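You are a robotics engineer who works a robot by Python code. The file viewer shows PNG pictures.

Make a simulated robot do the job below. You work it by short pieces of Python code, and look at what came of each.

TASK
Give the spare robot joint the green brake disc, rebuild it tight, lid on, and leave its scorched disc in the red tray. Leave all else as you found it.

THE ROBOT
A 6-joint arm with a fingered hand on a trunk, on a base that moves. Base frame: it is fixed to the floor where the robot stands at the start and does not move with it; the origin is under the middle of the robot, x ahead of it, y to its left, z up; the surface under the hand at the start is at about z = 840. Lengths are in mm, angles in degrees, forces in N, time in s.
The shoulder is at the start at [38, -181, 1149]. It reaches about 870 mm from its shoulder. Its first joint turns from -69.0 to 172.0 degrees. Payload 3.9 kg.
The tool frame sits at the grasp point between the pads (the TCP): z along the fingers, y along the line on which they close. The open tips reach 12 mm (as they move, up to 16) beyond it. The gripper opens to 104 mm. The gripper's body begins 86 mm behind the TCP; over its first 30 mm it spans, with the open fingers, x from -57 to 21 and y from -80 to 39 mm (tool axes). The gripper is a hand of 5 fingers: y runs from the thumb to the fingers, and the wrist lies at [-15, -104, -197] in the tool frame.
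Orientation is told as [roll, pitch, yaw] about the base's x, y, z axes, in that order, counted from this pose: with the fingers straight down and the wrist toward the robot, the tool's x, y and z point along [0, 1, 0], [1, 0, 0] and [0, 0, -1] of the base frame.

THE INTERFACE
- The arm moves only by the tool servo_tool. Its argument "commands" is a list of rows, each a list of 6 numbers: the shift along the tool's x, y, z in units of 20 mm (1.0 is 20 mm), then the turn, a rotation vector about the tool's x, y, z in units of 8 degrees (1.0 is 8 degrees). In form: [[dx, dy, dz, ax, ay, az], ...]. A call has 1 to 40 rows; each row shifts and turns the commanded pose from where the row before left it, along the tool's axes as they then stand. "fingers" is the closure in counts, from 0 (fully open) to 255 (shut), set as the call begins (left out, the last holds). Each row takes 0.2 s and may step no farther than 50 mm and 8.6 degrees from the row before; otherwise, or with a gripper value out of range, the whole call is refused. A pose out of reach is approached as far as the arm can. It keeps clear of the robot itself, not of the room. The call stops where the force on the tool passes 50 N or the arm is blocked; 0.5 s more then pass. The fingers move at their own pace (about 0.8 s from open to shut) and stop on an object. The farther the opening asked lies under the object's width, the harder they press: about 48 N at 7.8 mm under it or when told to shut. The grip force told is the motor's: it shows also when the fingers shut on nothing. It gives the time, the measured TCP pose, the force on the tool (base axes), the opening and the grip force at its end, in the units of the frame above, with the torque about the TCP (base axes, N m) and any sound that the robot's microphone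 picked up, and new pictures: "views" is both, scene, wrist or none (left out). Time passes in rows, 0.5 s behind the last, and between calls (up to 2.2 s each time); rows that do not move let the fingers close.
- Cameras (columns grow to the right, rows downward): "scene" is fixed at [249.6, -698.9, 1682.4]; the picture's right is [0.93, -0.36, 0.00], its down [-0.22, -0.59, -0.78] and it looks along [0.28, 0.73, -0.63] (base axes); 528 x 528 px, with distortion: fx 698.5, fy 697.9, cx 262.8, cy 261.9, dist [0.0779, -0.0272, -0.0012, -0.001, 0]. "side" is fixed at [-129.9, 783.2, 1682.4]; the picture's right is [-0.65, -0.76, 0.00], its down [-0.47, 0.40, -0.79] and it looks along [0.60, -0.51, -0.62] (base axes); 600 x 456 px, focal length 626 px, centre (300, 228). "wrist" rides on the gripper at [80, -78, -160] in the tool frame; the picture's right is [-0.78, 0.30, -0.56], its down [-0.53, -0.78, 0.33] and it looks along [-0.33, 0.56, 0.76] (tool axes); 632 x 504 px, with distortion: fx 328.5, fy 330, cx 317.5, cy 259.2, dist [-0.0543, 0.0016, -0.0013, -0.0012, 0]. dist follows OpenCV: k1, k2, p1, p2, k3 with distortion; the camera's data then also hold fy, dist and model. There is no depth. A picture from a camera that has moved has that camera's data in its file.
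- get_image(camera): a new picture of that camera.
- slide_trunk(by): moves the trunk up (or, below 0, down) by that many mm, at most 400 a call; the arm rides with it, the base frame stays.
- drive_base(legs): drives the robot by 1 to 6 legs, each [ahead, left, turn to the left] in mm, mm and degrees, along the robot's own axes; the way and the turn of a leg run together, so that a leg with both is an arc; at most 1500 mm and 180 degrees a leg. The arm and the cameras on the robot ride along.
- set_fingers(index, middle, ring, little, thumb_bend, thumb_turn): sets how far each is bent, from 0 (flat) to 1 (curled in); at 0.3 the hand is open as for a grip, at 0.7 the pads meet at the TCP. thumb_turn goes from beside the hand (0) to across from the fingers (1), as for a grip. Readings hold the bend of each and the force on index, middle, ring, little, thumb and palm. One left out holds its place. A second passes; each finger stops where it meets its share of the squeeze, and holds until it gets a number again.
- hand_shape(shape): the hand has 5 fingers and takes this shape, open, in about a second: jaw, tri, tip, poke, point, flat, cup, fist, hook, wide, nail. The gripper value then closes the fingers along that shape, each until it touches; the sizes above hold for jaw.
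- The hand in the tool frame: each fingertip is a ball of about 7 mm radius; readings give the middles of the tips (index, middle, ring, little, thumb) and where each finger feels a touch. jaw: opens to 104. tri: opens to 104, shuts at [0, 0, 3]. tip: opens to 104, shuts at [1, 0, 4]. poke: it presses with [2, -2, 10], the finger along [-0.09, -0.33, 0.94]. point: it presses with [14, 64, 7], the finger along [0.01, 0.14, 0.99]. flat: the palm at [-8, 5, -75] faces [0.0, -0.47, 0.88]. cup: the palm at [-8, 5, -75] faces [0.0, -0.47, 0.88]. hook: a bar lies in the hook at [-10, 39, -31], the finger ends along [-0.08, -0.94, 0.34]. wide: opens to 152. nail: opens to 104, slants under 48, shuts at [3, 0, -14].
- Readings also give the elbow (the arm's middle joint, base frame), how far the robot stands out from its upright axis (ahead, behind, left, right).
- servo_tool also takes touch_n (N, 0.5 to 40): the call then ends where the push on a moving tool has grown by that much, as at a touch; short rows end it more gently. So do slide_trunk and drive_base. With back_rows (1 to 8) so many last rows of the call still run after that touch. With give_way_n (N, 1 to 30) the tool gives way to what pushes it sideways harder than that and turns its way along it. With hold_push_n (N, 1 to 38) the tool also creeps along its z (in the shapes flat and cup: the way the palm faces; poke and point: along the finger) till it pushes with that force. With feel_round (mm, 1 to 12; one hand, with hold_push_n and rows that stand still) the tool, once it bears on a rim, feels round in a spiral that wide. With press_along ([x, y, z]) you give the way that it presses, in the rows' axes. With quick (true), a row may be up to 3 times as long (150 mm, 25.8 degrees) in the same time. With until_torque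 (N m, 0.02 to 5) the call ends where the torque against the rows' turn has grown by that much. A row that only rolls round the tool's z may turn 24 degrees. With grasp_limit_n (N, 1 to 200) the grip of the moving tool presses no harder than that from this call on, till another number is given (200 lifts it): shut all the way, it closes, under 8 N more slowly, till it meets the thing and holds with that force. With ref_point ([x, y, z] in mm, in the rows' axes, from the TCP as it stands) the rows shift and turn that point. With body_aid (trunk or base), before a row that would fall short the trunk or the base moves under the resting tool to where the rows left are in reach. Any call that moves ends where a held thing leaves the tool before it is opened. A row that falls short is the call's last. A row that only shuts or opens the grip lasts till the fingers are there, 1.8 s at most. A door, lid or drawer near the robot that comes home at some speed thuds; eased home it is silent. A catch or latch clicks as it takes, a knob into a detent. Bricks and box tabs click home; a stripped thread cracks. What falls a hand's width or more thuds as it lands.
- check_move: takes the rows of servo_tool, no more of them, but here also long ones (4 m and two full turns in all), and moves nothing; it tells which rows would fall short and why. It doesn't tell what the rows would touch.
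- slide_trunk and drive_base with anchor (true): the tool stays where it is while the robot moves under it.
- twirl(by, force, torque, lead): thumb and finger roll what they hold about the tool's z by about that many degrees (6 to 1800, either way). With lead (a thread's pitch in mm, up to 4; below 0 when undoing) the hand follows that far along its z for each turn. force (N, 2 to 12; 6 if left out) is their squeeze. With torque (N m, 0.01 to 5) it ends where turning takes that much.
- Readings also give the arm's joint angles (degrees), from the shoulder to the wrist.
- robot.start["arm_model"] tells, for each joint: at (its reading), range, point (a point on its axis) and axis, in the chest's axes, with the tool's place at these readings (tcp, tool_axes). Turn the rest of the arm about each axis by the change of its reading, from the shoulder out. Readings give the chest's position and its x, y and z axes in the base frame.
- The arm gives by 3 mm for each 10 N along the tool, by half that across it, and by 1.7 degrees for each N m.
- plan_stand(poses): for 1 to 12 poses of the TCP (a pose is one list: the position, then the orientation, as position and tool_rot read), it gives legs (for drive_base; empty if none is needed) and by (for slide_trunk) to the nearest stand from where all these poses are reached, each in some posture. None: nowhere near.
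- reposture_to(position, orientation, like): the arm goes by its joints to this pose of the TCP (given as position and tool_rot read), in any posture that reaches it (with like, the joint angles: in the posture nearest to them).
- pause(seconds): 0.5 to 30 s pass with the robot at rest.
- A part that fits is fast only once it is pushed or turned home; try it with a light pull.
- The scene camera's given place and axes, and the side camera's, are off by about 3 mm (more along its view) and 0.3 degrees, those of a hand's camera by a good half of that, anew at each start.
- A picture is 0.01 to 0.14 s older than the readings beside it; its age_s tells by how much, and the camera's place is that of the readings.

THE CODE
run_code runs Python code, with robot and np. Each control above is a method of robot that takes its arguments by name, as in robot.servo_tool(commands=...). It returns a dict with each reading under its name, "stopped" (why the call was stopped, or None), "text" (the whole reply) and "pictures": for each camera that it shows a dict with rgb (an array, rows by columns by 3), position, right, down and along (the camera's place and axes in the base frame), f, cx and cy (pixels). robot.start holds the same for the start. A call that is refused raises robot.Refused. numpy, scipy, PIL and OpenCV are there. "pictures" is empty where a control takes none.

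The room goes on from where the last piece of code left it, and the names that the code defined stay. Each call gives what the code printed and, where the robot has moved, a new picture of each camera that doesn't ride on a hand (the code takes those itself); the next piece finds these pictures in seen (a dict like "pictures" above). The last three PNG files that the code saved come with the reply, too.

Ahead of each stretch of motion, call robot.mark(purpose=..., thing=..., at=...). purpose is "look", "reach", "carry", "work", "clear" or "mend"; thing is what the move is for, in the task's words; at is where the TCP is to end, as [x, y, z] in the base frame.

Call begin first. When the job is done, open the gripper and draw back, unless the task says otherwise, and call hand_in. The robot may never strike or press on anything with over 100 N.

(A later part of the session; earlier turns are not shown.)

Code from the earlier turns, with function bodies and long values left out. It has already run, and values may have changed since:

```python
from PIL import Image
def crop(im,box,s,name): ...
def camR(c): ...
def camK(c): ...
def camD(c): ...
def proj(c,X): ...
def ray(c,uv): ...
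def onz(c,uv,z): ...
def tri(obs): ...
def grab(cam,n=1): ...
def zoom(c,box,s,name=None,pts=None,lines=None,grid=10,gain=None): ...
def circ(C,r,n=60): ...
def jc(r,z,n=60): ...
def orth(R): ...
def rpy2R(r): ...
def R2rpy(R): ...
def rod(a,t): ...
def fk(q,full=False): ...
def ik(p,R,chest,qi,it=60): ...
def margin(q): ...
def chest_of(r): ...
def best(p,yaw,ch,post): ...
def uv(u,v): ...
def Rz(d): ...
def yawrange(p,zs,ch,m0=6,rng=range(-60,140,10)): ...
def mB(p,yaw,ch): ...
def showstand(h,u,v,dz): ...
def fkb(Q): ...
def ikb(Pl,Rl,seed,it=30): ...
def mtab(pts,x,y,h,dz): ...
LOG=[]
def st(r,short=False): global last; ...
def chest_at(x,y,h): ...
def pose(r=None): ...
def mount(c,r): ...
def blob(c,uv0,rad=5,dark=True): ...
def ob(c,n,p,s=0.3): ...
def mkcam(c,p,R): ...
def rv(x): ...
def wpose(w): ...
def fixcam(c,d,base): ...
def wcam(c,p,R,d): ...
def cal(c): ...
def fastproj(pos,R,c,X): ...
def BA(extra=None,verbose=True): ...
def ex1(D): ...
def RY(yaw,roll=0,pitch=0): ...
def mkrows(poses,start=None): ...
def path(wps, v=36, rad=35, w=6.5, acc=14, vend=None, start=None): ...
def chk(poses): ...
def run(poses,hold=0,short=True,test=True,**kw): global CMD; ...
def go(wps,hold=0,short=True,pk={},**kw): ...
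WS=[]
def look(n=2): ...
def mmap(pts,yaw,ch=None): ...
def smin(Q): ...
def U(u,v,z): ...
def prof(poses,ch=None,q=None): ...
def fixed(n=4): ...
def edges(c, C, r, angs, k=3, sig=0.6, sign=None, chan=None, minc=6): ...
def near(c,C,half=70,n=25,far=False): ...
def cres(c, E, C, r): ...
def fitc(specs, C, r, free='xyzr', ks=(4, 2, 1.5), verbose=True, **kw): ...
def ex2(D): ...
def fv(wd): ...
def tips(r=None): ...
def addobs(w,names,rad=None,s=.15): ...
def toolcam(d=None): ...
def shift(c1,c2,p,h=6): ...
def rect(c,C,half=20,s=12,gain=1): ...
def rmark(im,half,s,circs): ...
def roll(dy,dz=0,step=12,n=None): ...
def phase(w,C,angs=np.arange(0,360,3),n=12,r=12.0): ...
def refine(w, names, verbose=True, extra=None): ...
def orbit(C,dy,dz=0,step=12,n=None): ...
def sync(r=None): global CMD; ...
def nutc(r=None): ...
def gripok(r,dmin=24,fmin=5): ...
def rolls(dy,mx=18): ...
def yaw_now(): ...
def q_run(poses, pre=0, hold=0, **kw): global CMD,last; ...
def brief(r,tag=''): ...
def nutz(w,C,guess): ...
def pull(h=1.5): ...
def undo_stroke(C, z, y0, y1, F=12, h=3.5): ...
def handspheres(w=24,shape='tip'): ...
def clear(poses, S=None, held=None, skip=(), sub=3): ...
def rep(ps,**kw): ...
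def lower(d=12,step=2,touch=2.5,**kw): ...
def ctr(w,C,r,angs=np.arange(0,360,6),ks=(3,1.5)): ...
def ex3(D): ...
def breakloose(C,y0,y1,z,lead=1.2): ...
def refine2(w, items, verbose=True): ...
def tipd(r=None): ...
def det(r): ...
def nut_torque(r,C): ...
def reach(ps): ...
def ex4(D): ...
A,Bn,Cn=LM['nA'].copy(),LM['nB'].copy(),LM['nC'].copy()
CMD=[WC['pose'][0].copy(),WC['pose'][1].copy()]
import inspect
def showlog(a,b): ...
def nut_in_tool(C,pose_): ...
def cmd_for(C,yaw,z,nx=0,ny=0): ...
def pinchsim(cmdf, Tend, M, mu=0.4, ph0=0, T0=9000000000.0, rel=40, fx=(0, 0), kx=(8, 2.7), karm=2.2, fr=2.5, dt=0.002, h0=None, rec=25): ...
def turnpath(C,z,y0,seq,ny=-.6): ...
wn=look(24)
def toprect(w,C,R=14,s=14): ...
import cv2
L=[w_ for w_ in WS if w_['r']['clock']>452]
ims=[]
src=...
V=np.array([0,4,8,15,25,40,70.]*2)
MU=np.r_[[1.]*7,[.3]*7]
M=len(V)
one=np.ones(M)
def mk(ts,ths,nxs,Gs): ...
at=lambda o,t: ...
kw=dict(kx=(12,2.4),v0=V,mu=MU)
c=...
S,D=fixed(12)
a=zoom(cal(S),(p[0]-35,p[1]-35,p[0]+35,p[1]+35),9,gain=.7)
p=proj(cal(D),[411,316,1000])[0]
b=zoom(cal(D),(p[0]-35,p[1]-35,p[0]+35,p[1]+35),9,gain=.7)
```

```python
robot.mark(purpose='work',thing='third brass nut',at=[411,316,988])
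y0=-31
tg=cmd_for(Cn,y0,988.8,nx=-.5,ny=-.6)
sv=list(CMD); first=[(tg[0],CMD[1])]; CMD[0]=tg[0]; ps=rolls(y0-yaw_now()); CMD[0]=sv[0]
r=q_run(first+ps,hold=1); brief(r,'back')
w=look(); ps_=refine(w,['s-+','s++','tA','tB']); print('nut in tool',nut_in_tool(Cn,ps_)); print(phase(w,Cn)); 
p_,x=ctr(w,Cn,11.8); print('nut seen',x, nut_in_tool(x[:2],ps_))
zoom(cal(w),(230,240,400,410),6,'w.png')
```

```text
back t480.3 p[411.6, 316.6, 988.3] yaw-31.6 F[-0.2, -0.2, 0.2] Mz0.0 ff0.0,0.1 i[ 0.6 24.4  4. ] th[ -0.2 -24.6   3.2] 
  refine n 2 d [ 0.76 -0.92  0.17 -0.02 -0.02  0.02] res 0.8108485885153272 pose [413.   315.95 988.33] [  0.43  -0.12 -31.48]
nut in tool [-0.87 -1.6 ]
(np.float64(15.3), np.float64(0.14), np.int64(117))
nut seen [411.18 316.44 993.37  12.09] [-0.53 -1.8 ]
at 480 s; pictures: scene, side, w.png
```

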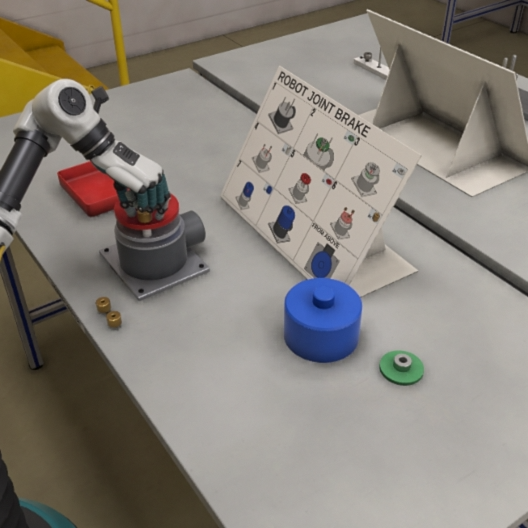

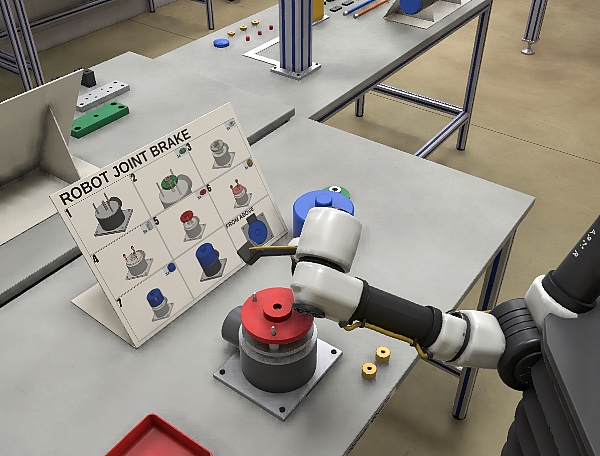

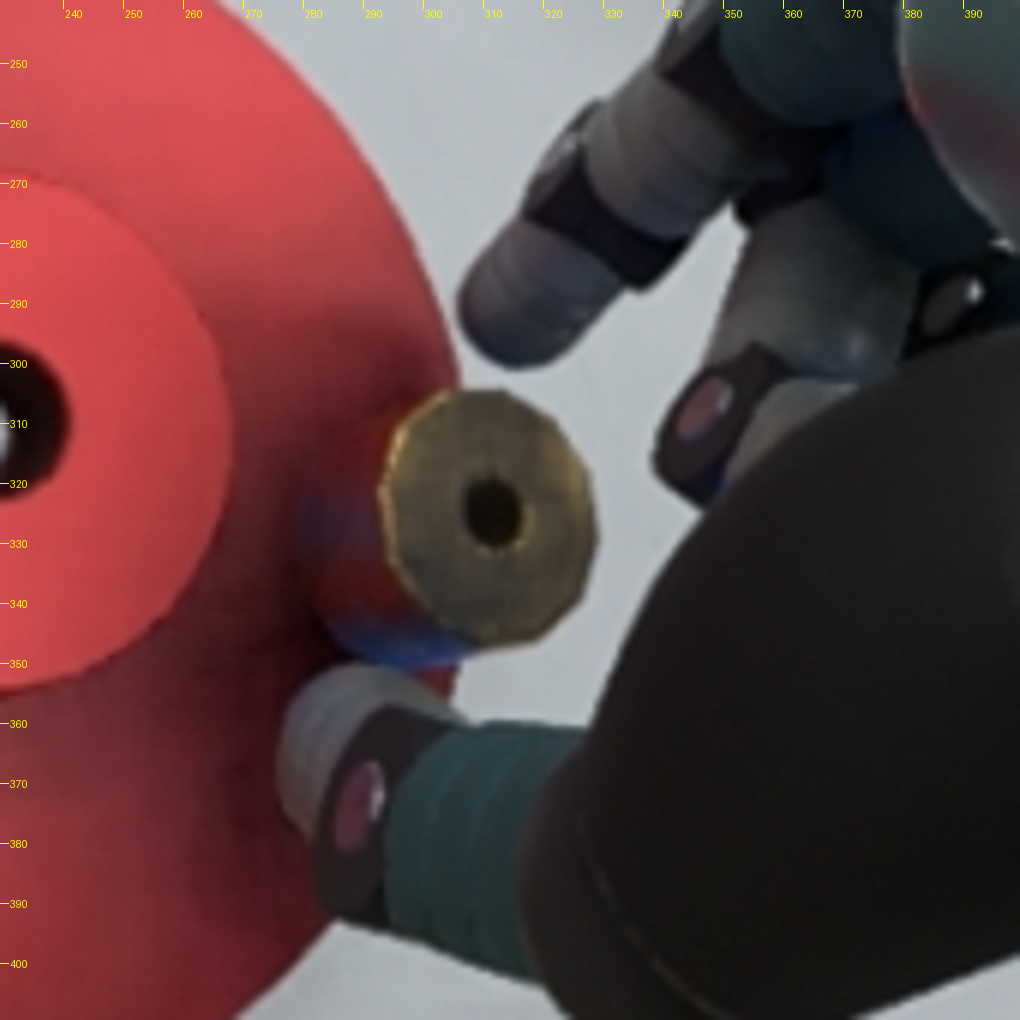

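```python
y0=-31
r=q_run(turnpath(Cn,988.8,y0,[(8.4,.4),(16.8,1.2),(25.2,1.2)],ny=-.3),pre=1,fingers=fv(11),grasp_limit_n=36); r1=r; ok=gripok(r); r2=None
if ok:
    r=q_run(turnpath(Cn,988.8,y0,[(33.6,0),(42,-1.5),(50.4,-2.5),(58.8,-2.)],ny=-.3),fingers=fv(11),grasp_limit_n=200); r2=r
n_=nut_in_tool(Cn,pose(r)); yw=yaw_now()
if abs(n_[0])<7:
    r=q_run([cmd_for(Cn,yw,988.8,float(np.clip(n_[0],-3,3)),0)],fingers=fv(33))
else:
    r=q_run([cmd_for(Cn,yw,988.8,n_[0]*1.2,0)],fingers=fv(33))
brief(r1,'1'); det(r1); print('T',nut_torque(r1,Cn),nut_in_tool(Cn,pose(r1)))
if r2: brief(r2,'2'); det(r2); print('T',nut_torque(r2,Cn),nut_in_tool(Cn,pose(r2)),r2['bend'])
brief(r,'open')
w=look(); ps_=refine(w,['s-+','s++','tA','tB']); print('nut in tool',nut_in_tool(Cn,ps_)); print(phase(w,Cn)); 
zoom(cal(w),(230,240,400,410),6,'w.png')
```

```text
1 t482.1 p[412.7, 317.8, 987.3] yaw-6.4 F[0.9, 6.4, 0.5] Mz-0.05 ff28.9,31.2 i[-0.3 14.3  2.9] th[  9.6 -12.3   1.7] 
   d 26.6 w 16.2 g 34.9 [[0.8, 11.4, 2.5], None, None, None, [7.2, -8.8, 0.7]] F [0.9, 6.4, 0.5] M [-0.03, -0.06, -0.05] None
T -0.04183228626893905 [-1.91 -1.32]
open t482.8 p[412.8, 315.4, 988.0] yaw-6.4 F[0.0, 0.2, -0.2] Mz0.01 ff0.0,0.0 i[-0.1 21.7  3.7] th[  9.2 -18.3   1.9] 
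  refine n 2 d [-0.16  1.1   0.32  0.04  0.    0.02] res 0.5981974735901474 pose [412.34 316.6  988.96] [-0.14 -0.46 -6.44]
nut in tool [-0.67 -1.09]
(np.float64(14.1), np.float64(0.13), np.int64(94))
at 483 s; pictures: scene, side, w.png
```

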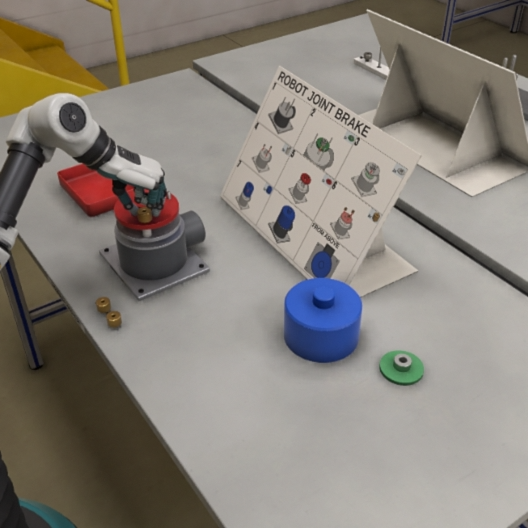

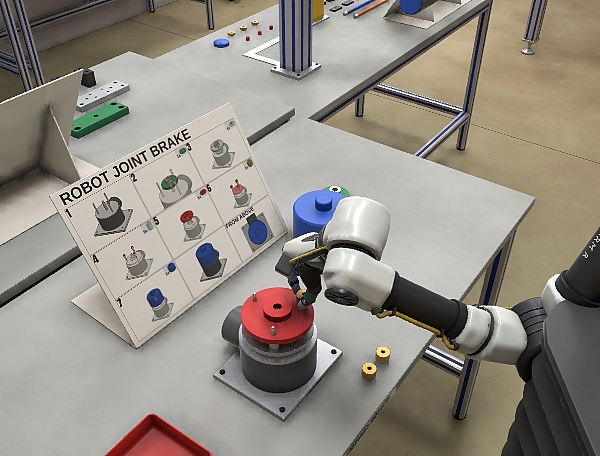

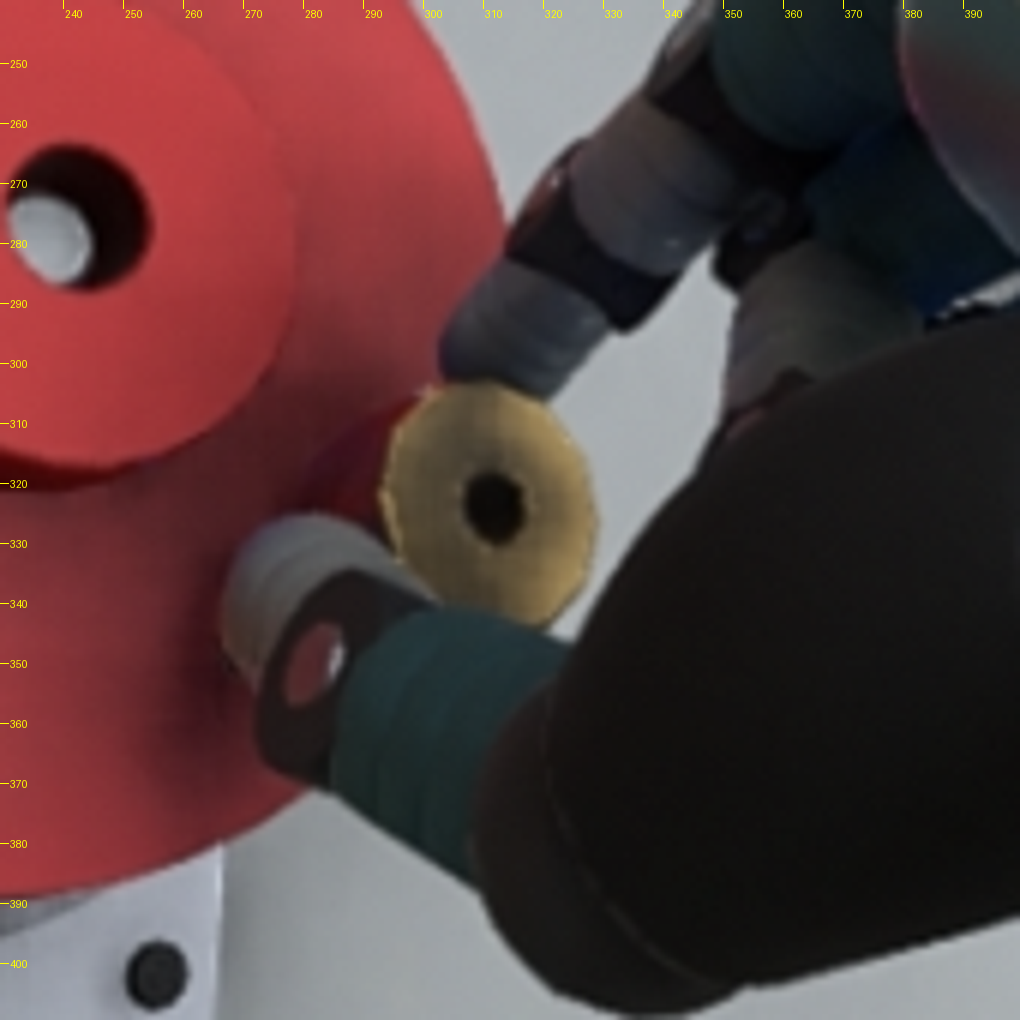

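```python
rows_=[]
for i,r in enumerate(LOG):
    tc=r.get('touch')
    if r.get('shape')=='tip' and tc and tc[0] and tc[4]:
        t=np.array(r['fingertips']); a=np.array(tc[0])-t[0]; b=np.array(tc[4])-t[4]
        rows_.append([i,r['grip_force'],r['finger forces'][0],r['finger forces'][4],r['grip_width'],np.linalg.norm((t[0]-t[4])[:2]),np.linalg.norm((np.array(tc[0])-tc[4])[:2]),*a,*b])
A_=np.array(rows_); m=(np.abs(A_[:,1]-12)<1.3)&(A_[:,2]>7)
np.set_printoptions(linewidth=200,suppress=True,precision=1)
print('loose 12N n',m.sum(),A_[m].mean(0),A_[m].std(0)); print(A_[~m])
for i in list(range(78,107)):
    print(i,LOG[i].get('touch'),LOG[i]['grip_width'],LOG[i]['finger forces'],LOG[i]['moment'],LOG[i]['ft_force'])
for i in range(3,12): print(i,LOG[i]['clock'],LOG[i]['shape'],LOG[i]['position'],LOG[i]['ft_force'],LOG[i]['finger forces'],LOG[i]['grip_width'],LOG[i].get('touch'),LOG[i]['fingertips'][0],LOG[i]['fingertips'][4])
```

```text
loose 12N n 44 [87.5 12.1 11.1  9.9 18.8 32.7 23.3  0.3 -4.2  0.  -0.2  5.2  0. ] [39.3  0.4  1.   1.1  2.1  0.8  0.7  0.8  0.7  0.6  1.   0.7  0.6]
[[ 16.    4.1   0.9   0.4  15.6  21.8  25.8  -0.4   1.6   7.5   1.4  -2.3   9.8]
 [ 18.   34.8  14.3  12.8   8.9  28.8  22.7  -1.   -0.6   0.   -0.4   5.5   0.2]
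 [ 19.   34.7  30.8  31.1   9.   28.6  23.6   0.4  -0.9   0.5  -1.4   3.9  -0.2]
 [ 20.   35.2  34.5  33.9   9.5  28.8  23.5  -0.2  -1.2   0.3  -0.1   4.2  -0.1]
 [ 30.   32.8  29.5  30.9  15.6  31.1  24.4  -0.3  -3.   -0.2  -0.5   3.7   0.4]
 [ 31.   32.5  28.4  30.9  15.6  31.4  23.1   0.   -4.   -0.2  -2.2   4.2  -0.7]
 [ 83.   10.3   1.3   2.3  13.5  20.   21.8   0.2  -0.5   2.7   3.1  -2.4   8.9]
 [106.    1.6   3.3   1.9  15.5  31.4  25.2   1.7  -1.9  -1.1  -1.6   4.4   0.4]
 [116.    7.4   5.9   3.9  19.1  32.6  25.6   0.   -3.    0.2  -2.1   4.1  -0.7]
 [149.    3.3   3.8   2.7  21.1  34.2  24.1   2.4  -4.2  -0.1  -0.9   6.   -0.3]
 [150.    3.    4.    2.5  21.   33.8  22.9   1.6  -4.9  -0.7  -0.9   6.    0.7]
 [151.   22.3  21.   19.6  17.7  31.5  22.8   1.6  -4.4  -0.1  -0.5   4.3   0.2]
 [152.   22.1  21.5  10.1  12.    8.1   6.2   1.8  -2.6  -0.8   2.9  -0.8   0.5]
 [155.    3.4   2.5   3.7  20.2  35.8  25.7   2.7  -4.8   0.1   0.1   5.4  -0.1]
 [156.   42.4  29.1  33.9  16.7  26.9  19.3   0.4  -4.6  -0.1   2.2   2.8   0.3]
 [160.   32.1  30.4  28.8  17.2  30.4  23.7   0.7  -3.5   0.3  -1.2   3.   -0.6]
 [161.   42.7  35.4  39.6  20.1  31.5  24.9   2.7  -2.5  -1.4   0.2   3.7  -0.2]
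 [164.   34.9  28.9  31.2  16.2  28.4  21.2   1.1  -2.9  -0.4  -2.4   3.5  -1. ]]
78 None 4.0 [0.0, 0.0, 0.0, 0.0, 0.0, 0.1] [-0.02, 0.02, 0.02] [0.0, -0.2, 0.2]
79 None 0.0 [0.0, 0.1, 0.0, 0.0, 0.0, 0.0] [0.04, -0.01, -0.01] [-0.3, -0.1, 0.4]
80 None 33.7 [0.0, 0.1, 0.1, 0.1, 0.0, 0.0] [0.02, 0.01, 0.0] [0.7, 0.7, 0.0]
81 None 33.7 [0.0, 0.0, 0.0, 0.0, 0.0, 0.0] [-0.04, 0.01, 0.0] [0.3, -0.3, -0.7]
82 None 12.0 [0.1, 0.1, 0.0, 0.1, 0.0, 0.1] [0.02, -0.12, -0.09] [10.0, -6.0, 8.1]
83 [[1.2, 10.7, 6.6], None, None, None, [2.0, -11.1, 9.9]] 13.5 [1.3, 0.0, 0.0, 0.0, 2.3, 0.1] [-0.16, 0.19, 0.01] [7.1, -6.2, 16.8]
84 None 35.4 [0.1, 0.1, 0.0, 0.0, 0.1, 0.1] [0.0, -0.02, -0.01] [-0.8, -0.8, 0.3]
85 None 35.4 [0.0, 0.0, 0.0, 0.1, 0.1, 0.0] [0.05, -0.02, 0.0] [0.7, -0.8, 0.0]
86 None 18.0 [0.0, 0.0, 0.0, 0.1, 0.1, 0.1] [0.01, -0.07, -0.16] [5.8, -4.6, 31.2]
87 None 30.9 [0.0, 0.0, 0.0, 0.1, 0.0, 0.1] [0.02, 0.03, -0.02] [0.5, 0.1, 0.2]
88 None 30.9 [0.0, 0.0, 0.0, 0.0, 0.0, 0.0] [-0.01, 0.01, 0.0] [0.2, 0.4, 0.1]
89 [[-2.4, 11.4, 12.5], None, None, None, None] 2.3 [2.3, 0.0, 0.1, 0.0, 0.0, 0.0] [-0.03, 0.07, 0.06] [3.7, 3.3, 18.1]
90 None 41.0 [0.0, 0.0, 0.0, 0.0, 0.0, 0.1] [0.01, -0.01, 0.03] [-0.6, 0.3, 0.2]
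91 None 41.0 [0.0, 0.1, 0.1, 0.0, 0.0, 0.0] [0.01, 0.01, 0.02] [-1.1, 0.2, 0.6]
92 None 42.0 [0.0, 0.1, 0.0, 0.0, 0.0, 0.0] [0.03, 0.01, -0.04] [1.4, 0.1, -0.2]
93 None 44.5 [0.0, 0.0, 0.0, 0.1, 0.0, 0.1] [0.17, -0.03, -0.14] [3.2, 3.1, 2.6]
94 None 44.5 [0.2, 0.0, 0.1, 0.1, 0.0, 0.0] [0.07, 0.04, -0.04] [3.0, 2.4, 1.2]
95 None 44.5 [0.1, 0.1, 0.0, 0.1, 0.0, 0.0] [0.18, -0.08, -0.11] [2.0, 2.1, 3.0]
96 None 44.5 [0.0, 0.1, 0.0, 0.1, 0.1, 0.0] [0.19, -0.08, -0.16] [2.7, 3.4, 2.8]
97 None 44.5 [0.0, 0.0, 0.1, 0.0, 0.0, 0.0] [0.19, -0.04, -0.1] [3.6, 2.7, 3.4]
98 None 44.5 [0.1, 0.1, 0.0, 0.0, 0.0, 0.1] [0.18, -0.09, -0.12] [2.9, 2.0, 2.6]
99 None 44.5 [0.0, 0.0, 0.1, 0.0, 0.0, 0.0] [0.2, -0.05, -0.12] [3.4, 3.1, 3.6]
100 None 44.6 [0.0, 0.0, 0.0, 0.0, 0.0, 0.1] [0.2, -0.22, -0.34] [11.2, 2.3, 4.1]
101 None 44.8 [0.1, 0.0, 0.1, 0.0, 0.0, 0.0] [0.3, -0.2, -0.56] [16.6, 4.7, 4.6]
102 None 42.2 [0.0, 0.0, 0.0, 0.0, 0.1, 0.1] [0.1, 0.15, 0.14] [-5.0, -1.4, 4.4]
103 None 40.7 [0.0, 0.1, 0.1, 0.0, 0.0, 0.1] [-0.01, -0.03, 0.03] [-0.3, 0.6, -0.2]
104 None 18.8 [0.2, 0.0, 0.0, 0.0, 0.2, 0.1] [0.03, 0.22, -0.01] [7.7, -2.6, 5.7]
105 None 21.0 [0.2, 0.0, 0.1, 0.0, 0.2, 0.0] [-0.05, 0.0, -0.03] [1.3, 1.4, 5.0]
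106 [[1.0, 12.0, 3.4], None, None, None, [-1.5, -13.1, 3.1]] 15.5 [3.3, 0.1, 0.0, 0.0, 1.9, 0.1] [0.02, 0.04, -0.02] [-0.4, 1.3, 0.9]
3 14.5 tri [420.2, 373.1, 1105.1] [0.2, -0.1, 0.5] [0.1, 0.0, 0.0, 0.0, 0.1, 0.0] 102.0 None [7.9, 58.1, 2.8] [0.3, -59.2, 0.9]
4 15.8 tri [423.2, 358.5, 1053.3] [0.4, 0.9, 0.0] [0.0, 0.0, 0.0, 0.0, 0.0, 0.1] 53.0 None [9.6, 35.4, 3.9] [0.4, -32.2, 3.1]
5 17.6 tri [420.8, 359.0, 1016.0] [-0.5, -0.2, -0.2] [0.0, 0.1, 0.1, 0.1, 0.0, 0.0] 59.2 None [8.8, 37.1, 3.6] [0.5, -38.4, 3.0]
6 20.1 tri [420.9, 359.2, 1015.9] [0.1, 0.2, -0.5] [12.6, 9.9, 0.1, 0.0, 24.0, 0.0] 26.0 [[8.2, 17.8, 4.7], [-8.2, 18.4, 3.9], None, None, [0.5, -14.6, 3.7]] [9.0, 22.3, 4.2] [-0.3, -20.1, 2.9]
7 21.4 tri [422.0, 359.3, 1027.9] [-0.8, 0.4, -1.4] [11.9, 10.7, 0.0, 0.0, 23.9, 0.0] 25.5 [[7.8, 18.5, 3.8], [-7.9, 19.2, 3.6], None, None, [0.0, -14.4, 3.5]] [9.0, 22.3, 4.2] [-0.3, -20.1, 2.9]
8 25.8 tri [638.9, 63.6, 942.7] [-0.5, -0.6, -1.9] [13.3, 12.2, 0.0, 0.0, 23.7, 0.1] 24.8 [[7.8, 18.3, 3.4], [-6.8, 19.2, 4.4], None, None, [0.6, -15.7, 2.8]] [10.0, 20.8, 3.9] [-0.3, -20.1, 2.9]
9 27.6 tri [639.6, 64.5, 932.0] [-0.8, -0.6, -1.4] [14.2, 11.4, 0.0, 0.0, 23.7, 0.0] 24.8 [[7.9, 17.9, 3.8], [-6.6, 19.3, 4.3], None, None, [2.4, -15.1, 2.4]] [10.4, 21.7, 3.5] [1.0, -19.0, 1.9]
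10 29.2 tri [639.9, 64.2, 931.7] [-0.3, 0.4, -0.1] [0.1, 0.0, 0.0, 0.1, 0.0, 0.1] 62.5 None [9.7, 38.2, 4.5] [0.4, -38.2, 2.5]
11 32.9 tri [390.3, 391.9, 1038.2] [0.0, -0.1, 0.4] [0.1, 0.1, 0.0, 0.0, 0.1, 0.0] 62.5 None [9.7, 38.2, 4.5] [0.4, -38.2, 2.5]
at 483 s; pictures: none, as the robot has not moved
```

```python
def psim(cmdf,Tend,P,ph0=0,T0=9e9,rel=40,fx=(0,0),dt=.002,rec=25,off=0,sgn=1):
    M=len(P['v0']); c1=lambda k:P[k][:,None]
    nf=len(fx); sg=np.array([1]*(nf-1)+[-1.]); fx=np.array(fx,float); share=np.array([1/(nf-1)]*(nf-1)+[1.])
    kx=np.c_[tuple([P['kI']]*(nf-1)+[P['kT']])]; cx=np.c_[tuple([np.full(M,.25)]*(nf-1)+[P['cT']])]
    mu=np.c_[tuple([P['muI']]*(nf-1)+[P['muT']])]; psi=np.zeros(M)+np.radians(ph0); psi0=psi.copy()
    def cm(t):
        th,n,G=cmdf(t); th=np.radians(th)*np.ones(M); return -((n+off)*np.ones(M))[:,None]*np.c_[-np.sin(th),np.cos(th)],th,G*np.ones(M)
    c,th,G=cm(0); h=c.copy()
    X=np.zeros((M,nf))+fx; Y=np.zeros((M,nf))+sg*np.sqrt(18.8**2-fx**2); ft=np.zeros((M,nf)); s=np.abs(Y).copy(); out=[]; Pp=None; thp=th; psip=psi.copy()
    sm=c1('sm'); ap=11.6-sm; hw=ap*np.tan(np.pi/12); Tm=np.zeros(M)
    for k in range(int(Tend/dt)):
        t=k*dt; c,th,G=cm(t)
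        ey=np.c_[np.cos(th),np.sin(th)]; ex=np.c_[-np.sin(th),np.cos(th)]
        Pq=h[:,None]+X[...,None]*ex[:,None]+Y[...,None]*ey[:,None]
        a=np.arctan2(Pq[...,1],Pq[...,0]); an=psi[:,None]+np.round((a-psi[:,None])/(np.pi/6))*np.pi/6
        n0=np.stack([np.cos(an),np.sin(an)],-1); t0=np.stack([-n0[...,1],n0[...,0]],-1)
        Q=ap[...,None]*n0+np.clip((Pq*t0).sum(-1),-hw,hw)[...,None]*t0; d=Pq-Q; L=np.linalg.norm(d,axis=-1); n=d/L[...,None]; tt=np.stack([-n[...,1],n[...,0]],-1)
        de=np.clip(7+sm-L,0,5); N=1.9*de**2.5; rho=7-de/2; Cp=Pq-rho[...,None]*n
        if Pp is not None:
            v=((Pq-Pp)*tt).sum(-1)-rho*(th-thp)[:,None]-(psi-psip)[:,None]*(Cp*n).sum(-1)
            ft=np.clip((ft-25*v)/(1+25*dt*c1('v0')*(de/3.2)/(N+1e-3)),-mu*N,mu*N)
        Pp=Pq; thp=th; psip=psi.copy()
        F=N[...,None]*n+ft[...,None]*tt
        T=-(Cp[...,0]*F[...,1]-Cp[...,1]*F[...,0]).sum(1)
        Fx=(F*ex[:,None]).sum(-1); Fy=(F*ey[:,None]).sum(-1)
        sx=kx*(X-fx); sx[:,-1]+=np.maximum(X[:,-1]-P['xp'],0)*P['k2']+np.minimum(X[:,-1]+P['xm'],0)*P['k2']; sy=12.3*(Y-sg*s)
        X=X+dt*(Fx-sx)/cx; Y=Y+dt*(Fy-sy)/.25
        g=(sy*sg); err=G[:,None]*share-(g[:,:-1].sum(1)+g[:,-1])[:,None]/2*share
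        s=np.maximum(s-dt*np.clip(err*.6,-60,60),3)
        Fa=(Fx[...,None]*ex[:,None]+Fy[...,None]*ey[:,None]).sum(1)+c1('ka')*(c-h); m=np.linalg.norm(Fa,axis=1)+1e-9
        h=h+dt*Fa*(np.maximum(m-P['fr'],0)/m)[:,None]/.35
        Tn=T0*np.clip(1-np.abs(psi-psi0)/np.radians(rel),0.03,1)
        psi=psi+dt*np.sign(T)*np.maximum(np.abs(T)-Tn,0)/60
        if k%rec==0: out.append(np.c_[np.full(M,t),np.degrees(th),T,-(h*ex).sum(1),-(h*ey).sum(1),X[:,0],X[:,-1],Y[:,0],Y[:,-1],np.degrees(psi-psi0)])
    return np.array(out)
def cfun(ts,ths,nxs,Gs): return lambda t:(np.interp(t,ts,ths),np.interp(t,ts,nxs),np.interp(t,ts,Gs))
rng=np.random.default_rng(0)
def samp(M):
    u=lambda a,b:rng.uniform(a,b,M); lu=lambda a,b:np.exp(u(np.log(a),np.log(b)))
    return dict(v0=lu(.5,150),muI=lu(.05,1.5),muT=lu(.02,1.5),kT=u(.3,3),k2=u(0,10),xp=u(5,10),xm=u(3,7),cT=lu(.25,2),kI=u(6,25),sm=u(0,11),ka=u(1.5,3),fr=u(0,3),o1=u(-1,1),o2=u(-1,1),o3=u(-1,1),o4=u(-1,1),ob=u(-1.5,1.5))
def score(P):
    a=psim(cfun([0,.5,.51,1.5],[0]*4,[1.5]*4,[3,3,42,42]),3.3,P,ph0=5.3,off=P['o1']+P['ob'])
    b=psim(cfun([0,.8,.81,2.2,3],[0,0,0,35,35],[1.4]*5,[22]*5),2.55,P,ph0=2.2,off=P['o2']+P['ob'])
    c=psim(cfun([0,.3,.7,1.1,1.6,2.0,3],[0,0,16.8,33.4,33.4,49.6,49.6],[-.1,-.1,2.8,3.3,3.3,3.2,3.2],[32,32,32,32,32,42,42]),2.35,P,ph0=0,off=P['o3']+P['ob'])
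    d=psim(cfun([0,.2,.4,.6,.8,3],[0,0,8.4,16.8,25.2,25.2],[-.7,-.7,.4,1.2,1.2,1.2],[35]*6),1.15,P,ph0=1.5,off=P['o4']+P['ob'])
    ob=P['ob']
    Z=np.c_[(at(a,1.4)[:,3]-ob-5.5)/1.5,(at(a,1.4)[:,6]+5.2)/1.5,np.minimum(at(a,3.2)[:,3]-8,0)/2,np.minimum(at(b,2.5)[:,3]-9,0)/1.5,
        (at(c,1.35)[:,2]-175)/45,(at(c,1.35)[:,3]-ob-3.7)/1.,(at(c,1.35)[:,6]-7.7)/1.,(at(c,2.25)[:,2]-352)/45,(at(c,2.25)[:,3]-ob-2.7)/1.,(at(c,2.25)[:,6]-9.1)/1.,
        (at(d,1.05)[:,2]-42)/45,(at(d,1.05)[:,3]-ob+1.9)/1.,(at(d,1.05)[:,6]-9.6)/1.]
    return Z
import time; t0=time.time(); P=samp(2500); Z=score(P); E=(Z**2).sum(1); print(time.time()-t0)
keys=list(P); o=np.argsort(E)[:12]; print(keys); np.set_printoptions(precision=2)
print(np.c_[E[o],np.array([P[k][o] for k in keys]).T]); np.set_printoptions(precision=1); print(Z[o])
```

```text
7.8101067543029785
['v0', 'muI', 'muT', 'kT', 'k2', 'xp', 'xm', 'cT', 'kI', 'sm', 'ka', 'fr', 'o1', 'o2', 'o3', 'o4', 'ob']
[[62.12  0.83  0.53  0.3   0.62  9.61  5.57  3.09  0.7  23.51  5.26  2.2   2.09  0.77 -0.03  0.22 -0.87 -1.13]
 [62.76  0.71  0.52  1.09  0.84  7.58  7.24  3.67  0.85 18.93  5.06  2.85  1.81  0.9   0.15 -0.1   0.24  1.1 ]
 [64.08  4.41  1.34  1.34  1.76  4.8   5.76  6.02  0.83 15.55  7.89  1.95  2.49  0.73 -0.63  0.69 -0.09  1.37]
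 [65.55  4.74  1.18  0.93  1.71  9.65  6.1   6.67  0.7   8.   10.87  1.64  0.09  0.17 -0.26 -0.03 -0.27  1.07]
 [65.85  1.1   1.14  0.56  0.4   8.27  6.65  3.22  0.63 18.46  1.39  2.13  0.92  0.35 -0.55  0.37 -0.13  0.83]
 [65.96  2.06  0.25  0.93  1.05  4.39  5.07  6.49  0.36  7.    2.77  1.87  1.52 -0.2   0.13  0.59  0.21  1.45]
 [66.75  2.63  0.18  0.34  1.84  2.78  5.25  4.16  0.42 18.39  4.11  2.93  2.24 -0.06  0.14 -0.62 -0.79  1.47]
 [69.29  0.59  0.37  1.27  2.43  8.14  7.8   6.94  0.54  8.31  4.82  2.26  1.03  0.88 -0.61 -0.37 -0.84  1.15]
 [69.95  2.57  1.46  1.18  0.51  6.56  5.32  5.81  0.53 18.17  0.86  2.72  1.71 -0.79  0.22  0.   -0.78 -0.33]
 [70.53  5.02  0.49  1.02  1.79  7.02  6.01  5.27  0.4  13.82  0.3   2.62  0.07 -0.11  0.39 -0.04 -0.19  1.01]
 [72.14  4.35  0.7   0.59  1.08  9.41  8.05  6.24  0.25 15.41  9.76  1.77  1.62  0.18  0.54 -0.5   0.41 -0.2 ]
 [72.55  1.02  1.39  0.88  0.97  8.8   7.25  4.33  0.47  7.4   4.92  1.76  1.64  0.52  0.43 -0.25 -0.17  0.7 ]]
[[-2.2  3.5 -3.4 -2.8  1.2 -1.3 -0.2 -1.3  0.8 -1.3 -0.8  2.2 -3.6]
 [-2.1  3.5 -2.2 -2.1  1.2 -0.   1.3 -0.3  1.4  2.1  1.2  4.7 -1.9]
 [-1.9  3.3 -0.9 -2.8 -0.1  0.3 -0.9 -2.5  2.2 -0.8  1.3  3.5 -3.8]
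 [-2.3  3.4 -1.4 -2.6 -0.9 -1.1 -1.  -3.2  0.1 -1.4  0.2  3.1 -3.8]
 [-2.4  3.5 -2.4 -2.2  0.3  0.8  0.8 -0.9  2.6  1.2  2.   4.4 -1.9]
 [-2.8  3.5 -1.5 -2.7 -0.8 -0.4 -0.3 -3.1  1.1  0.6  1.4  3.5 -3.2]
 [-2.6  3.5 -1.4 -1.4 -0.9 -0.5 -1.9 -4.1  0.1 -1.8  0.7  1.7 -4. ]
 [-2.1  3.5 -2.2 -3.5  0.5 -1.3  0.3 -2.9 -0.7  0.4  2.8  2.4 -3.3]
 [-3.2  3.4 -3.9 -3.2  1.2 -0.6  0.6 -1.5  0.8  0.7  0.5  2.9 -2.9]
 [-2.4  3.6 -1.6 -2.2  1.4 -0.2 -0.6 -2.1  1.  -1.   3.7  3.6 -3.1]
 [-2.5  3.4 -2.9 -2.6 -1.6 -0.8  1.1 -2.8  0.2  1.1 -0.6  4.5 -2.3]
 [-2.3  3.5 -2.6 -2.6 -0.8 -1.1  0.7 -4.3 -0.2  0.9 -0.2  3.8 -2.2]]
at 483 s; pictures: none, as the robot has not moved
```

```python
BND=dict(v0=(.5,150,1),muI=(.05,1.5,1),muT=(.01,1.5,1),kT=(.3,3,0),k2=(0,10,0),xp=(5,10,0),xm=(3,7,0),cT=(.25,2,1),kI=(6,25,0),sm=(0,11,0),ka=(1.5,3,0),fr=(0,3,0),o1=(-1,1,0),o2=(-1,1,0),o3=(-1,1,0),o4=(-1,1,0),ob=(-1.5,1.5,0))
def toP(Uu): return {k:(np.exp(np.log(a)+Uu[:,i]*np.log(b/a)) if l else a+Uu[:,i]*(b-a)) for i,(k,(a,b,l)) in enumerate(BND.items())}
def cem(U0,it=9,M=1200):
    Uall=U0; Eall=(score(toP(U0))**2).sum(1)
    for j in range(it):
        o=np.argsort(Eall)[:60]; El=Uall[o]; Ee=Eall[o]
        Un=np.clip(El[rng.integers(0,60,M)]+.6*(El[rng.integers(0,60,M)]-El[rng.integers(0,60,M)])*(rng.random((M,17))<.6)+rng.normal(0,.02,(M,17)),0,1)
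        Uall=np.r_[El,Un]; Eall=np.r_[Ee,(score(toP(Un))**2).sum(1)]
    o=np.argsort(Eall)[:60]; return Uall[o],Eall[o]
t0=time.time()
U0=rng.random((1500,17)); U0[:,2]*=.5
Ua,Ea=cem(U0); Pa=toP(Ua); np.set_printoptions(precision=2); print(list(BND)); print(np.c_[Ea,np.array(list(Pa.values())).T][:8]); np.set_printoptions(precision=1); print(score(Pa)[:4],time.time()-t0)
```

```text
['v0', 'muI', 'muT', 'kT', 'k2', 'xp', 'xm', 'cT', 'kI', 'sm', 'ka', 'fr', 'o1', 'o2', 'o3', 'o4', 'ob']
[[15.32  3.58  0.34  0.01  0.91  8.75  7.96  3.    0.25 12.99  0.01  1.51  2.27  1.    0.39  0.73 -0.1  -0.88]
 [15.59  2.48  0.37  0.01  0.63  8.95  8.02  6.19  0.34 16.89  1.43  1.82  1.85  0.85  0.91  0.71 -0.21 -1.19]
 [16.14  2.79  0.36  0.01  0.68  8.1   8.02  5.4   0.35 17.3   0.43  1.8   1.86  0.91  0.53  0.6  -0.61 -0.92]
 [17.12  2.61  0.38  0.01  0.83  8.39  8.51  4.44  0.32 19.09  0.31  1.52  2.27  0.87  0.73  0.6  -0.4  -0.85]
 [17.17  1.55  0.4   0.01  0.58  7.71  7.6   5.86  0.34 17.1   0.88  1.95  2.08  0.88  1.    0.82 -0.22 -1.5 ]
 [17.46  8.12  0.67  0.01  1.16  9.58  8.49  3.    0.34 17.56  2.96  2.16  2.55  1.   -0.05 -0.31 -0.95 -0.52]
 [17.5   9.11  0.48  0.01  0.76  8.15  7.46  3.28  0.31 16.92  2.69  2.46  3.    0.57  0.18 -0.37 -0.77 -0.51]
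 [17.57  6.02  0.86  0.01  0.94  9.19  7.78  3.53  0.25 16.25  3.59  1.64  2.83  0.71  0.29 -0.97 -1.   -0.45]]
[[-0.8  0.3  0.  -0.3 -0.2  0.5  1.4 -0.9 -1.7  1.9 -0.8  1.8 -1. ]
 [-0.8 -1.5  0.  -0.  -0.4  0.6  1.8 -0.4 -0.9  2.3  1.6 -0.2 -0.2]
 [-0.6 -0.9  0.  -0.2 -0.3  0.6  1.9 -0.8 -1.1  2.5  1.4 -0.8 -0.3]
 [-1.1 -0.3  0.   0.  -0.1  0.8  2.1 -0.5 -0.9  2.7  1.6  0.2  0.1]] 41.282366037368774
at 483 s; pictures: none, as the robot has not moved
```

```python
def ens(M,seed=1):
    g=np.random.default_rng(seed); idx=g.integers(0,60,M); P={k:v[idx].copy() for k,v in Pa.items()}
    P['muI']=np.maximum(P['muI'],g.uniform(.35,1.1,M)); P['kT']=P['kT']+g.uniform(0,1.,M); P['sm']=P['sm']+g.uniform(0,2,M); P['off']=g.normal(0,.7,M)+P['ob']*.5; P['dph']=g.normal(0,1.5,M)
    return P
def evalplan(X,P0,fx=(0,0),show=False):
    # X: (K,n) ph0,G1,G2,nx0, dth1..7, nx1..7
    K=len(X); m=len(P0['v0']); P={k:np.tile(v,K) for k,v in P0.items()}; Xr=np.repeat(X,m,0)
    th=np.c_[np.zeros(K*m),np.cumsum(Xr[:,4:11],1)]; nx=np.c_[Xr[:,3],Xr[:,11:18]]
    def cf(t):
        u=np.clip((t-.3)/.2,0,6.999); i=int(u); f=u-i
        return th[:,i]*(1-f)+th[:,i+1]*f,nx[:,i]*(1-f)+nx[:,i+1]*f,Xr[:,1] if t<.9 else Xr[:,2]
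    o=psim(cf,2.0,P,ph0=Xr[:,0]+P['dph'],off=P['off'],fx=fx)
    T=o[:,:,2]; Ts=np.minimum(T[:-2],np.minimum(T[1:-1],T[2:])).max(0).reshape(K,m)
    nxc=np.array([cf(t)[1] for t in o[:,0,0]])+P['off']; Fa=(np.abs(o[:,:,3]-nxc)*P['ka']).max(0).reshape(K,m); sq=(np.abs(o[:,:,3]).max(0)>9).reshape(K,m)
    if show: print('T pct',np.percentile(Ts,[10,25,50,75,90],axis=1).T,'Fmax',Fa.max(1),'squirt',sq.mean(1)); return o
    return np.percentile(Ts,25,axis=1)*.5+Ts.mean(1)*.5-150*sq.mean(1)-8*np.maximum(Fa.max(1)-38,0)
P0=ens(24)
base=np.array([[0,32,42,0, 8.4,8.4,8.4,8.4,8.4,8,0, 1.3,2.8,3.3,3.3,3.2,3.2,3.2],[0,32,46,0, 8.4,8.4,8.4,8.4,8.4,8,8, 1.3,2.8,3.3,3.3,3.2,0,-5],[0,32,46,0, 8.4,8.4,8.4,8.4,8.4,8,8, 1.3,2.8,3.3,3.3,0,-5,-5]],float)
evalplan(base,P0,show=True)
lo=np.r_[-15,15,15,-3,[0]*7,[-14]*7]; hi=np.r_[15,46,46,6,[8.5]*7,[8]*7]
def opt(P0,fx=(0,0),it=12,K=70,lo=lo,hi=hi,init=None):
    X=lo+(hi-lo)*rng.random((K,18)); 
    for x in X: x[11:]=np.interp(np.arange(7),[-1,2,6],[x[3],rng.uniform(-4,6),rng.uniform(-12,5)]); x[4:11]=np.clip(x[4:11]+3,0,8.5)
    if init is not None: X[:len(init)]=init
    E=evalplan(X,P0,fx)
    for j in range(it):
        o=np.argsort(-E)[:14]; El,Ee=X[o],E[o]; pick=lambda:El[rng.integers(0,14,K)]
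        Xn=np.clip(pick()+.6*(pick()-pick())*(rng.random((K,18))<.7)+rng.normal(0,.035,(K,18))*(hi-lo),lo,hi)
        X=np.r_[El,Xn]; E=np.r_[Ee,evalplan(Xn,P0,fx)]
    o=np.argsort(-E)[:4]; return X[o],E[o]
t0=time.time(); Xb,Eb=opt(P0,init=base,it=20); print(Eb,time.time()-t0); print(Xb); o=evalplan(Xb,ens(60,5),show=True)
```

```text
T pct [[ 81.8  97.2 118.5 156.6 268.7]
 [ 81.8  97.2 118.5 181.7 376.5]
 [ 81.8  97.2 118.5 181.3 464.1]] Fmax [22.6 44.5 43.4] squirt [0.8 0.8 0.8]
[409.8 407.7 407.5 403.2] 24.656320095062256
[[ -8.4  44.   45.9  -0.5   7.2   7.1   8.3   6.2   8.5   8.5   8.    7.6   7.   -1.9  -2.5  -2.1  -4.2  -2.9]
 [ -5.1  45.3  45.3  -0.1   7.3   7.    8.5   8.    8.1   8.5   8.1   2.6   6.9  -4.2  -3.5  -4.6 -11.2  -2.8]
 [ -7.2  44.8  44.8  -0.4   7.9   7.1   8.5   6.    8.5   8.5   8.1   6.5   8.   -0.8  -4.3  -4.2  -4.   -2.2]
 [ -3.5  44.5  46.    0.1   7.7   8.2   8.1   8.1   8.2   8.2   8.5  -2.3   0.6  -2.   -2.9  -3.7  -8.7  -5.2]]
T pct [[187.7 337.5 457.5 518.6 565.7]
 [167.8 346.1 456.7 555.8 609.8]
 [161.2 337.1 453.9 520.  574.6]
 [263.5 351.5 472.5 549.2 610.4]] Fmax [36.8 50.2 36.3 30.4] squirt [0.1 0.2 0.1 0.2]
at 483 s; pictures: none, as the robot has not moved
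```

```python
robot.mark(purpose='work',thing='third brass nut',at=[411,316,988])
y0=-30.3; z0=989.6
tg=cmd_for(Cn,y0+.5,z0,nx=.1,ny=0)
sv=list(CMD); first=[(tg[0],CMD[1])]; CMD[0]=tg[0]; ps=rolls(y0+.5-yaw_now()); CMD[0]=sv[0]
r=q_run(first+ps,hold=2,fingers=fv(32)); brief(r,'back')
w=look(); ps_=refine(w,['s-+','s++','tA','tB']); print('nut in tool',nut_in_tool(Cn,ps_)); print(phase(w,Cn)); 
p_,x=ctr(w,Cn,11.8); print('nut seen',x, nut_in_tool(x[:2],ps_))
```

```text
back t484.2 p[412.0, 315.2, 989.1] yaw-30.4 F[-0.16, -0.05, 0.16] Mz0.03 ff0.1,0.0 i[-0.3 22.9  4.6] th[  0.  -24.3   2.6] 
  refine n 2 d [ 0.   0.8  0.3  0.  -0.   0. ] res 0.764426976367929 pose [412.  315.7 989.6] [  0.1  -0.3 -30.3]
nut in tool [-0.1 -0.9]
(np.float64(14.0), np.float64(0.1), np.int64(116))
nut seen [411.1 316.5 993.4  12.1] [ 0.3 -1.2]
at 484 s; pictures: scene, side
```

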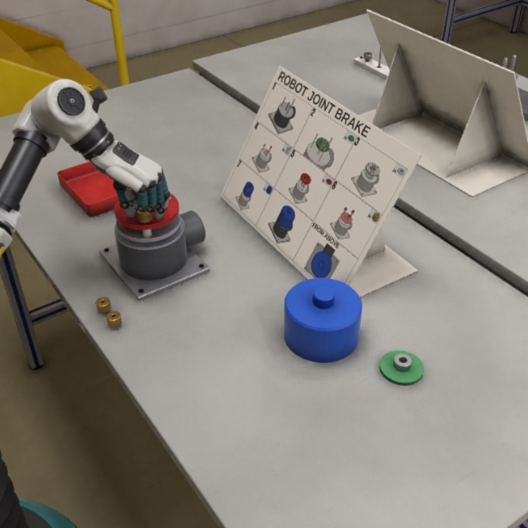

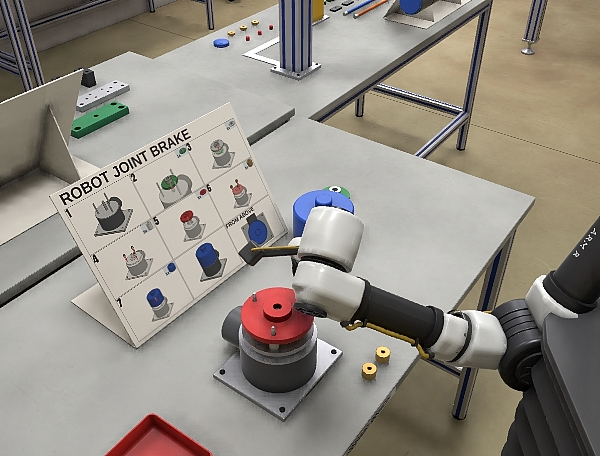

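```python
EXP=[]
def state(r,C):
    t=np.array(r['fingertips']); n_=nut_in_tool(C,pose(r)); R=rpy2R(r['tool_rot']); F=R.T@np.array(r['ft_force'])
    return dict(t=r['clock'],yaw=r['tool_rot'][2],T=nut_torque(r,C),nx=n_[0],ny=n_[1],xT=t[4][0],yT=t[4][1],xI=t[0][0],yI=t[0][1],Fx=F[0],Fy=F[1],Fz=-F[2],g=r['grip_force'],fI=r['finger forces'][0],fT=r['finger forces'][4],z=r['position'][2],turn=r['bend'][5])
def pst(s): print(' '.join(f'{k}={v:.2f}' if k in('T','turn') else f'{k}={v:.1f}' for k,v in s.items()))
r=q_run([],pre=2,fingers=fv(16),grasp_limit_n=200,views='wrist'); s=state(r,Cn); EXP.append((r,s))
yw=y0+.5; Tmax=0
for k in range(7):
    e=s['nx']-(s['xT']+s['xI'])/2
    if abs(e)>5.5 or r['stopped'] or np.linalg.norm(r['ft_force'])>30 or s['fI']<5: break
    if Tmax>.25 and -s['T']<.1 and s['xT']<4: break
    yw+=8.4; ff_=1.2 if s['xT']<7 else .3
    nxc=(s['xT']+s['xI'])/2+ff_-float(np.clip(1.0*e,-5,6))-(0 if k<2 else 1.5)
    r=q_run([cmd_for(Cn,yw,z0,nxc,0)],views='wrist'); s=state(r,Cn); s['nxc']=nxc; EXP.append((r,s)); Tmax=max(Tmax,-s['T'])
r=q_run([cmd_for(Cn,yw,z0,s['nx']*(1.2 if abs(s['nx'])>7 else .6),0)],hold=2,fingers=fv(33))
for _,s in EXP: pst(s)
brief(r,'open')
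w=look(); ps_=refine(w,['s-+','s++','tA','tB']); print('nut in tool',nut_in_tool(Cn,ps_)); print(phase(w,Cn))
ims=[np.array(Image.fromarray(r_['pictures']['wrist']['rgb']).crop((255,270,355,385)).resize((330,380),Image.BICUBIC)) for r_,_ in EXP]
while len(ims)<8: ims.append(ims[0]*0)
Image.fromarray((255*(np.vstack([np.hstack(ims[:4]),np.hstack(ims[4:8])])/255.)**.7).astype(np.uint8)).save('e.png')
```

```text
t=486.0 yaw=-30.4 T=-0.12 nx=5.4 ny=2.0 xT=-2.7 yT=-12.1 xI=-0.6 yI=16.5 Fx=-9.9 Fy=-6.6 Fz=0.1 g=35.0 fI=25.5 fT=32.8 z=988.0 turn=1.00
open t487.1 p[411.5, 312.8, 990.4] yaw-30.2 F[-0.94, -0.46, -0.2] Mz-0.01 ff0.1,0.0 i[ 0.1 24.   4.4] th[  0.8 -25.8   2.4] 
  refine n 2 d [-0.8 -0.4  0.  -0.   0.   0. ] res 0.27696083577325226 pose [410.8 313.1 989.7] [  0.   -0.3 -30.1]
nut in tool [ 2.8 -1.1]
(np.float64(14.7), np.float64(0.12), np.int64(117))
at 487 s; pictures: scene, side, e.png
```

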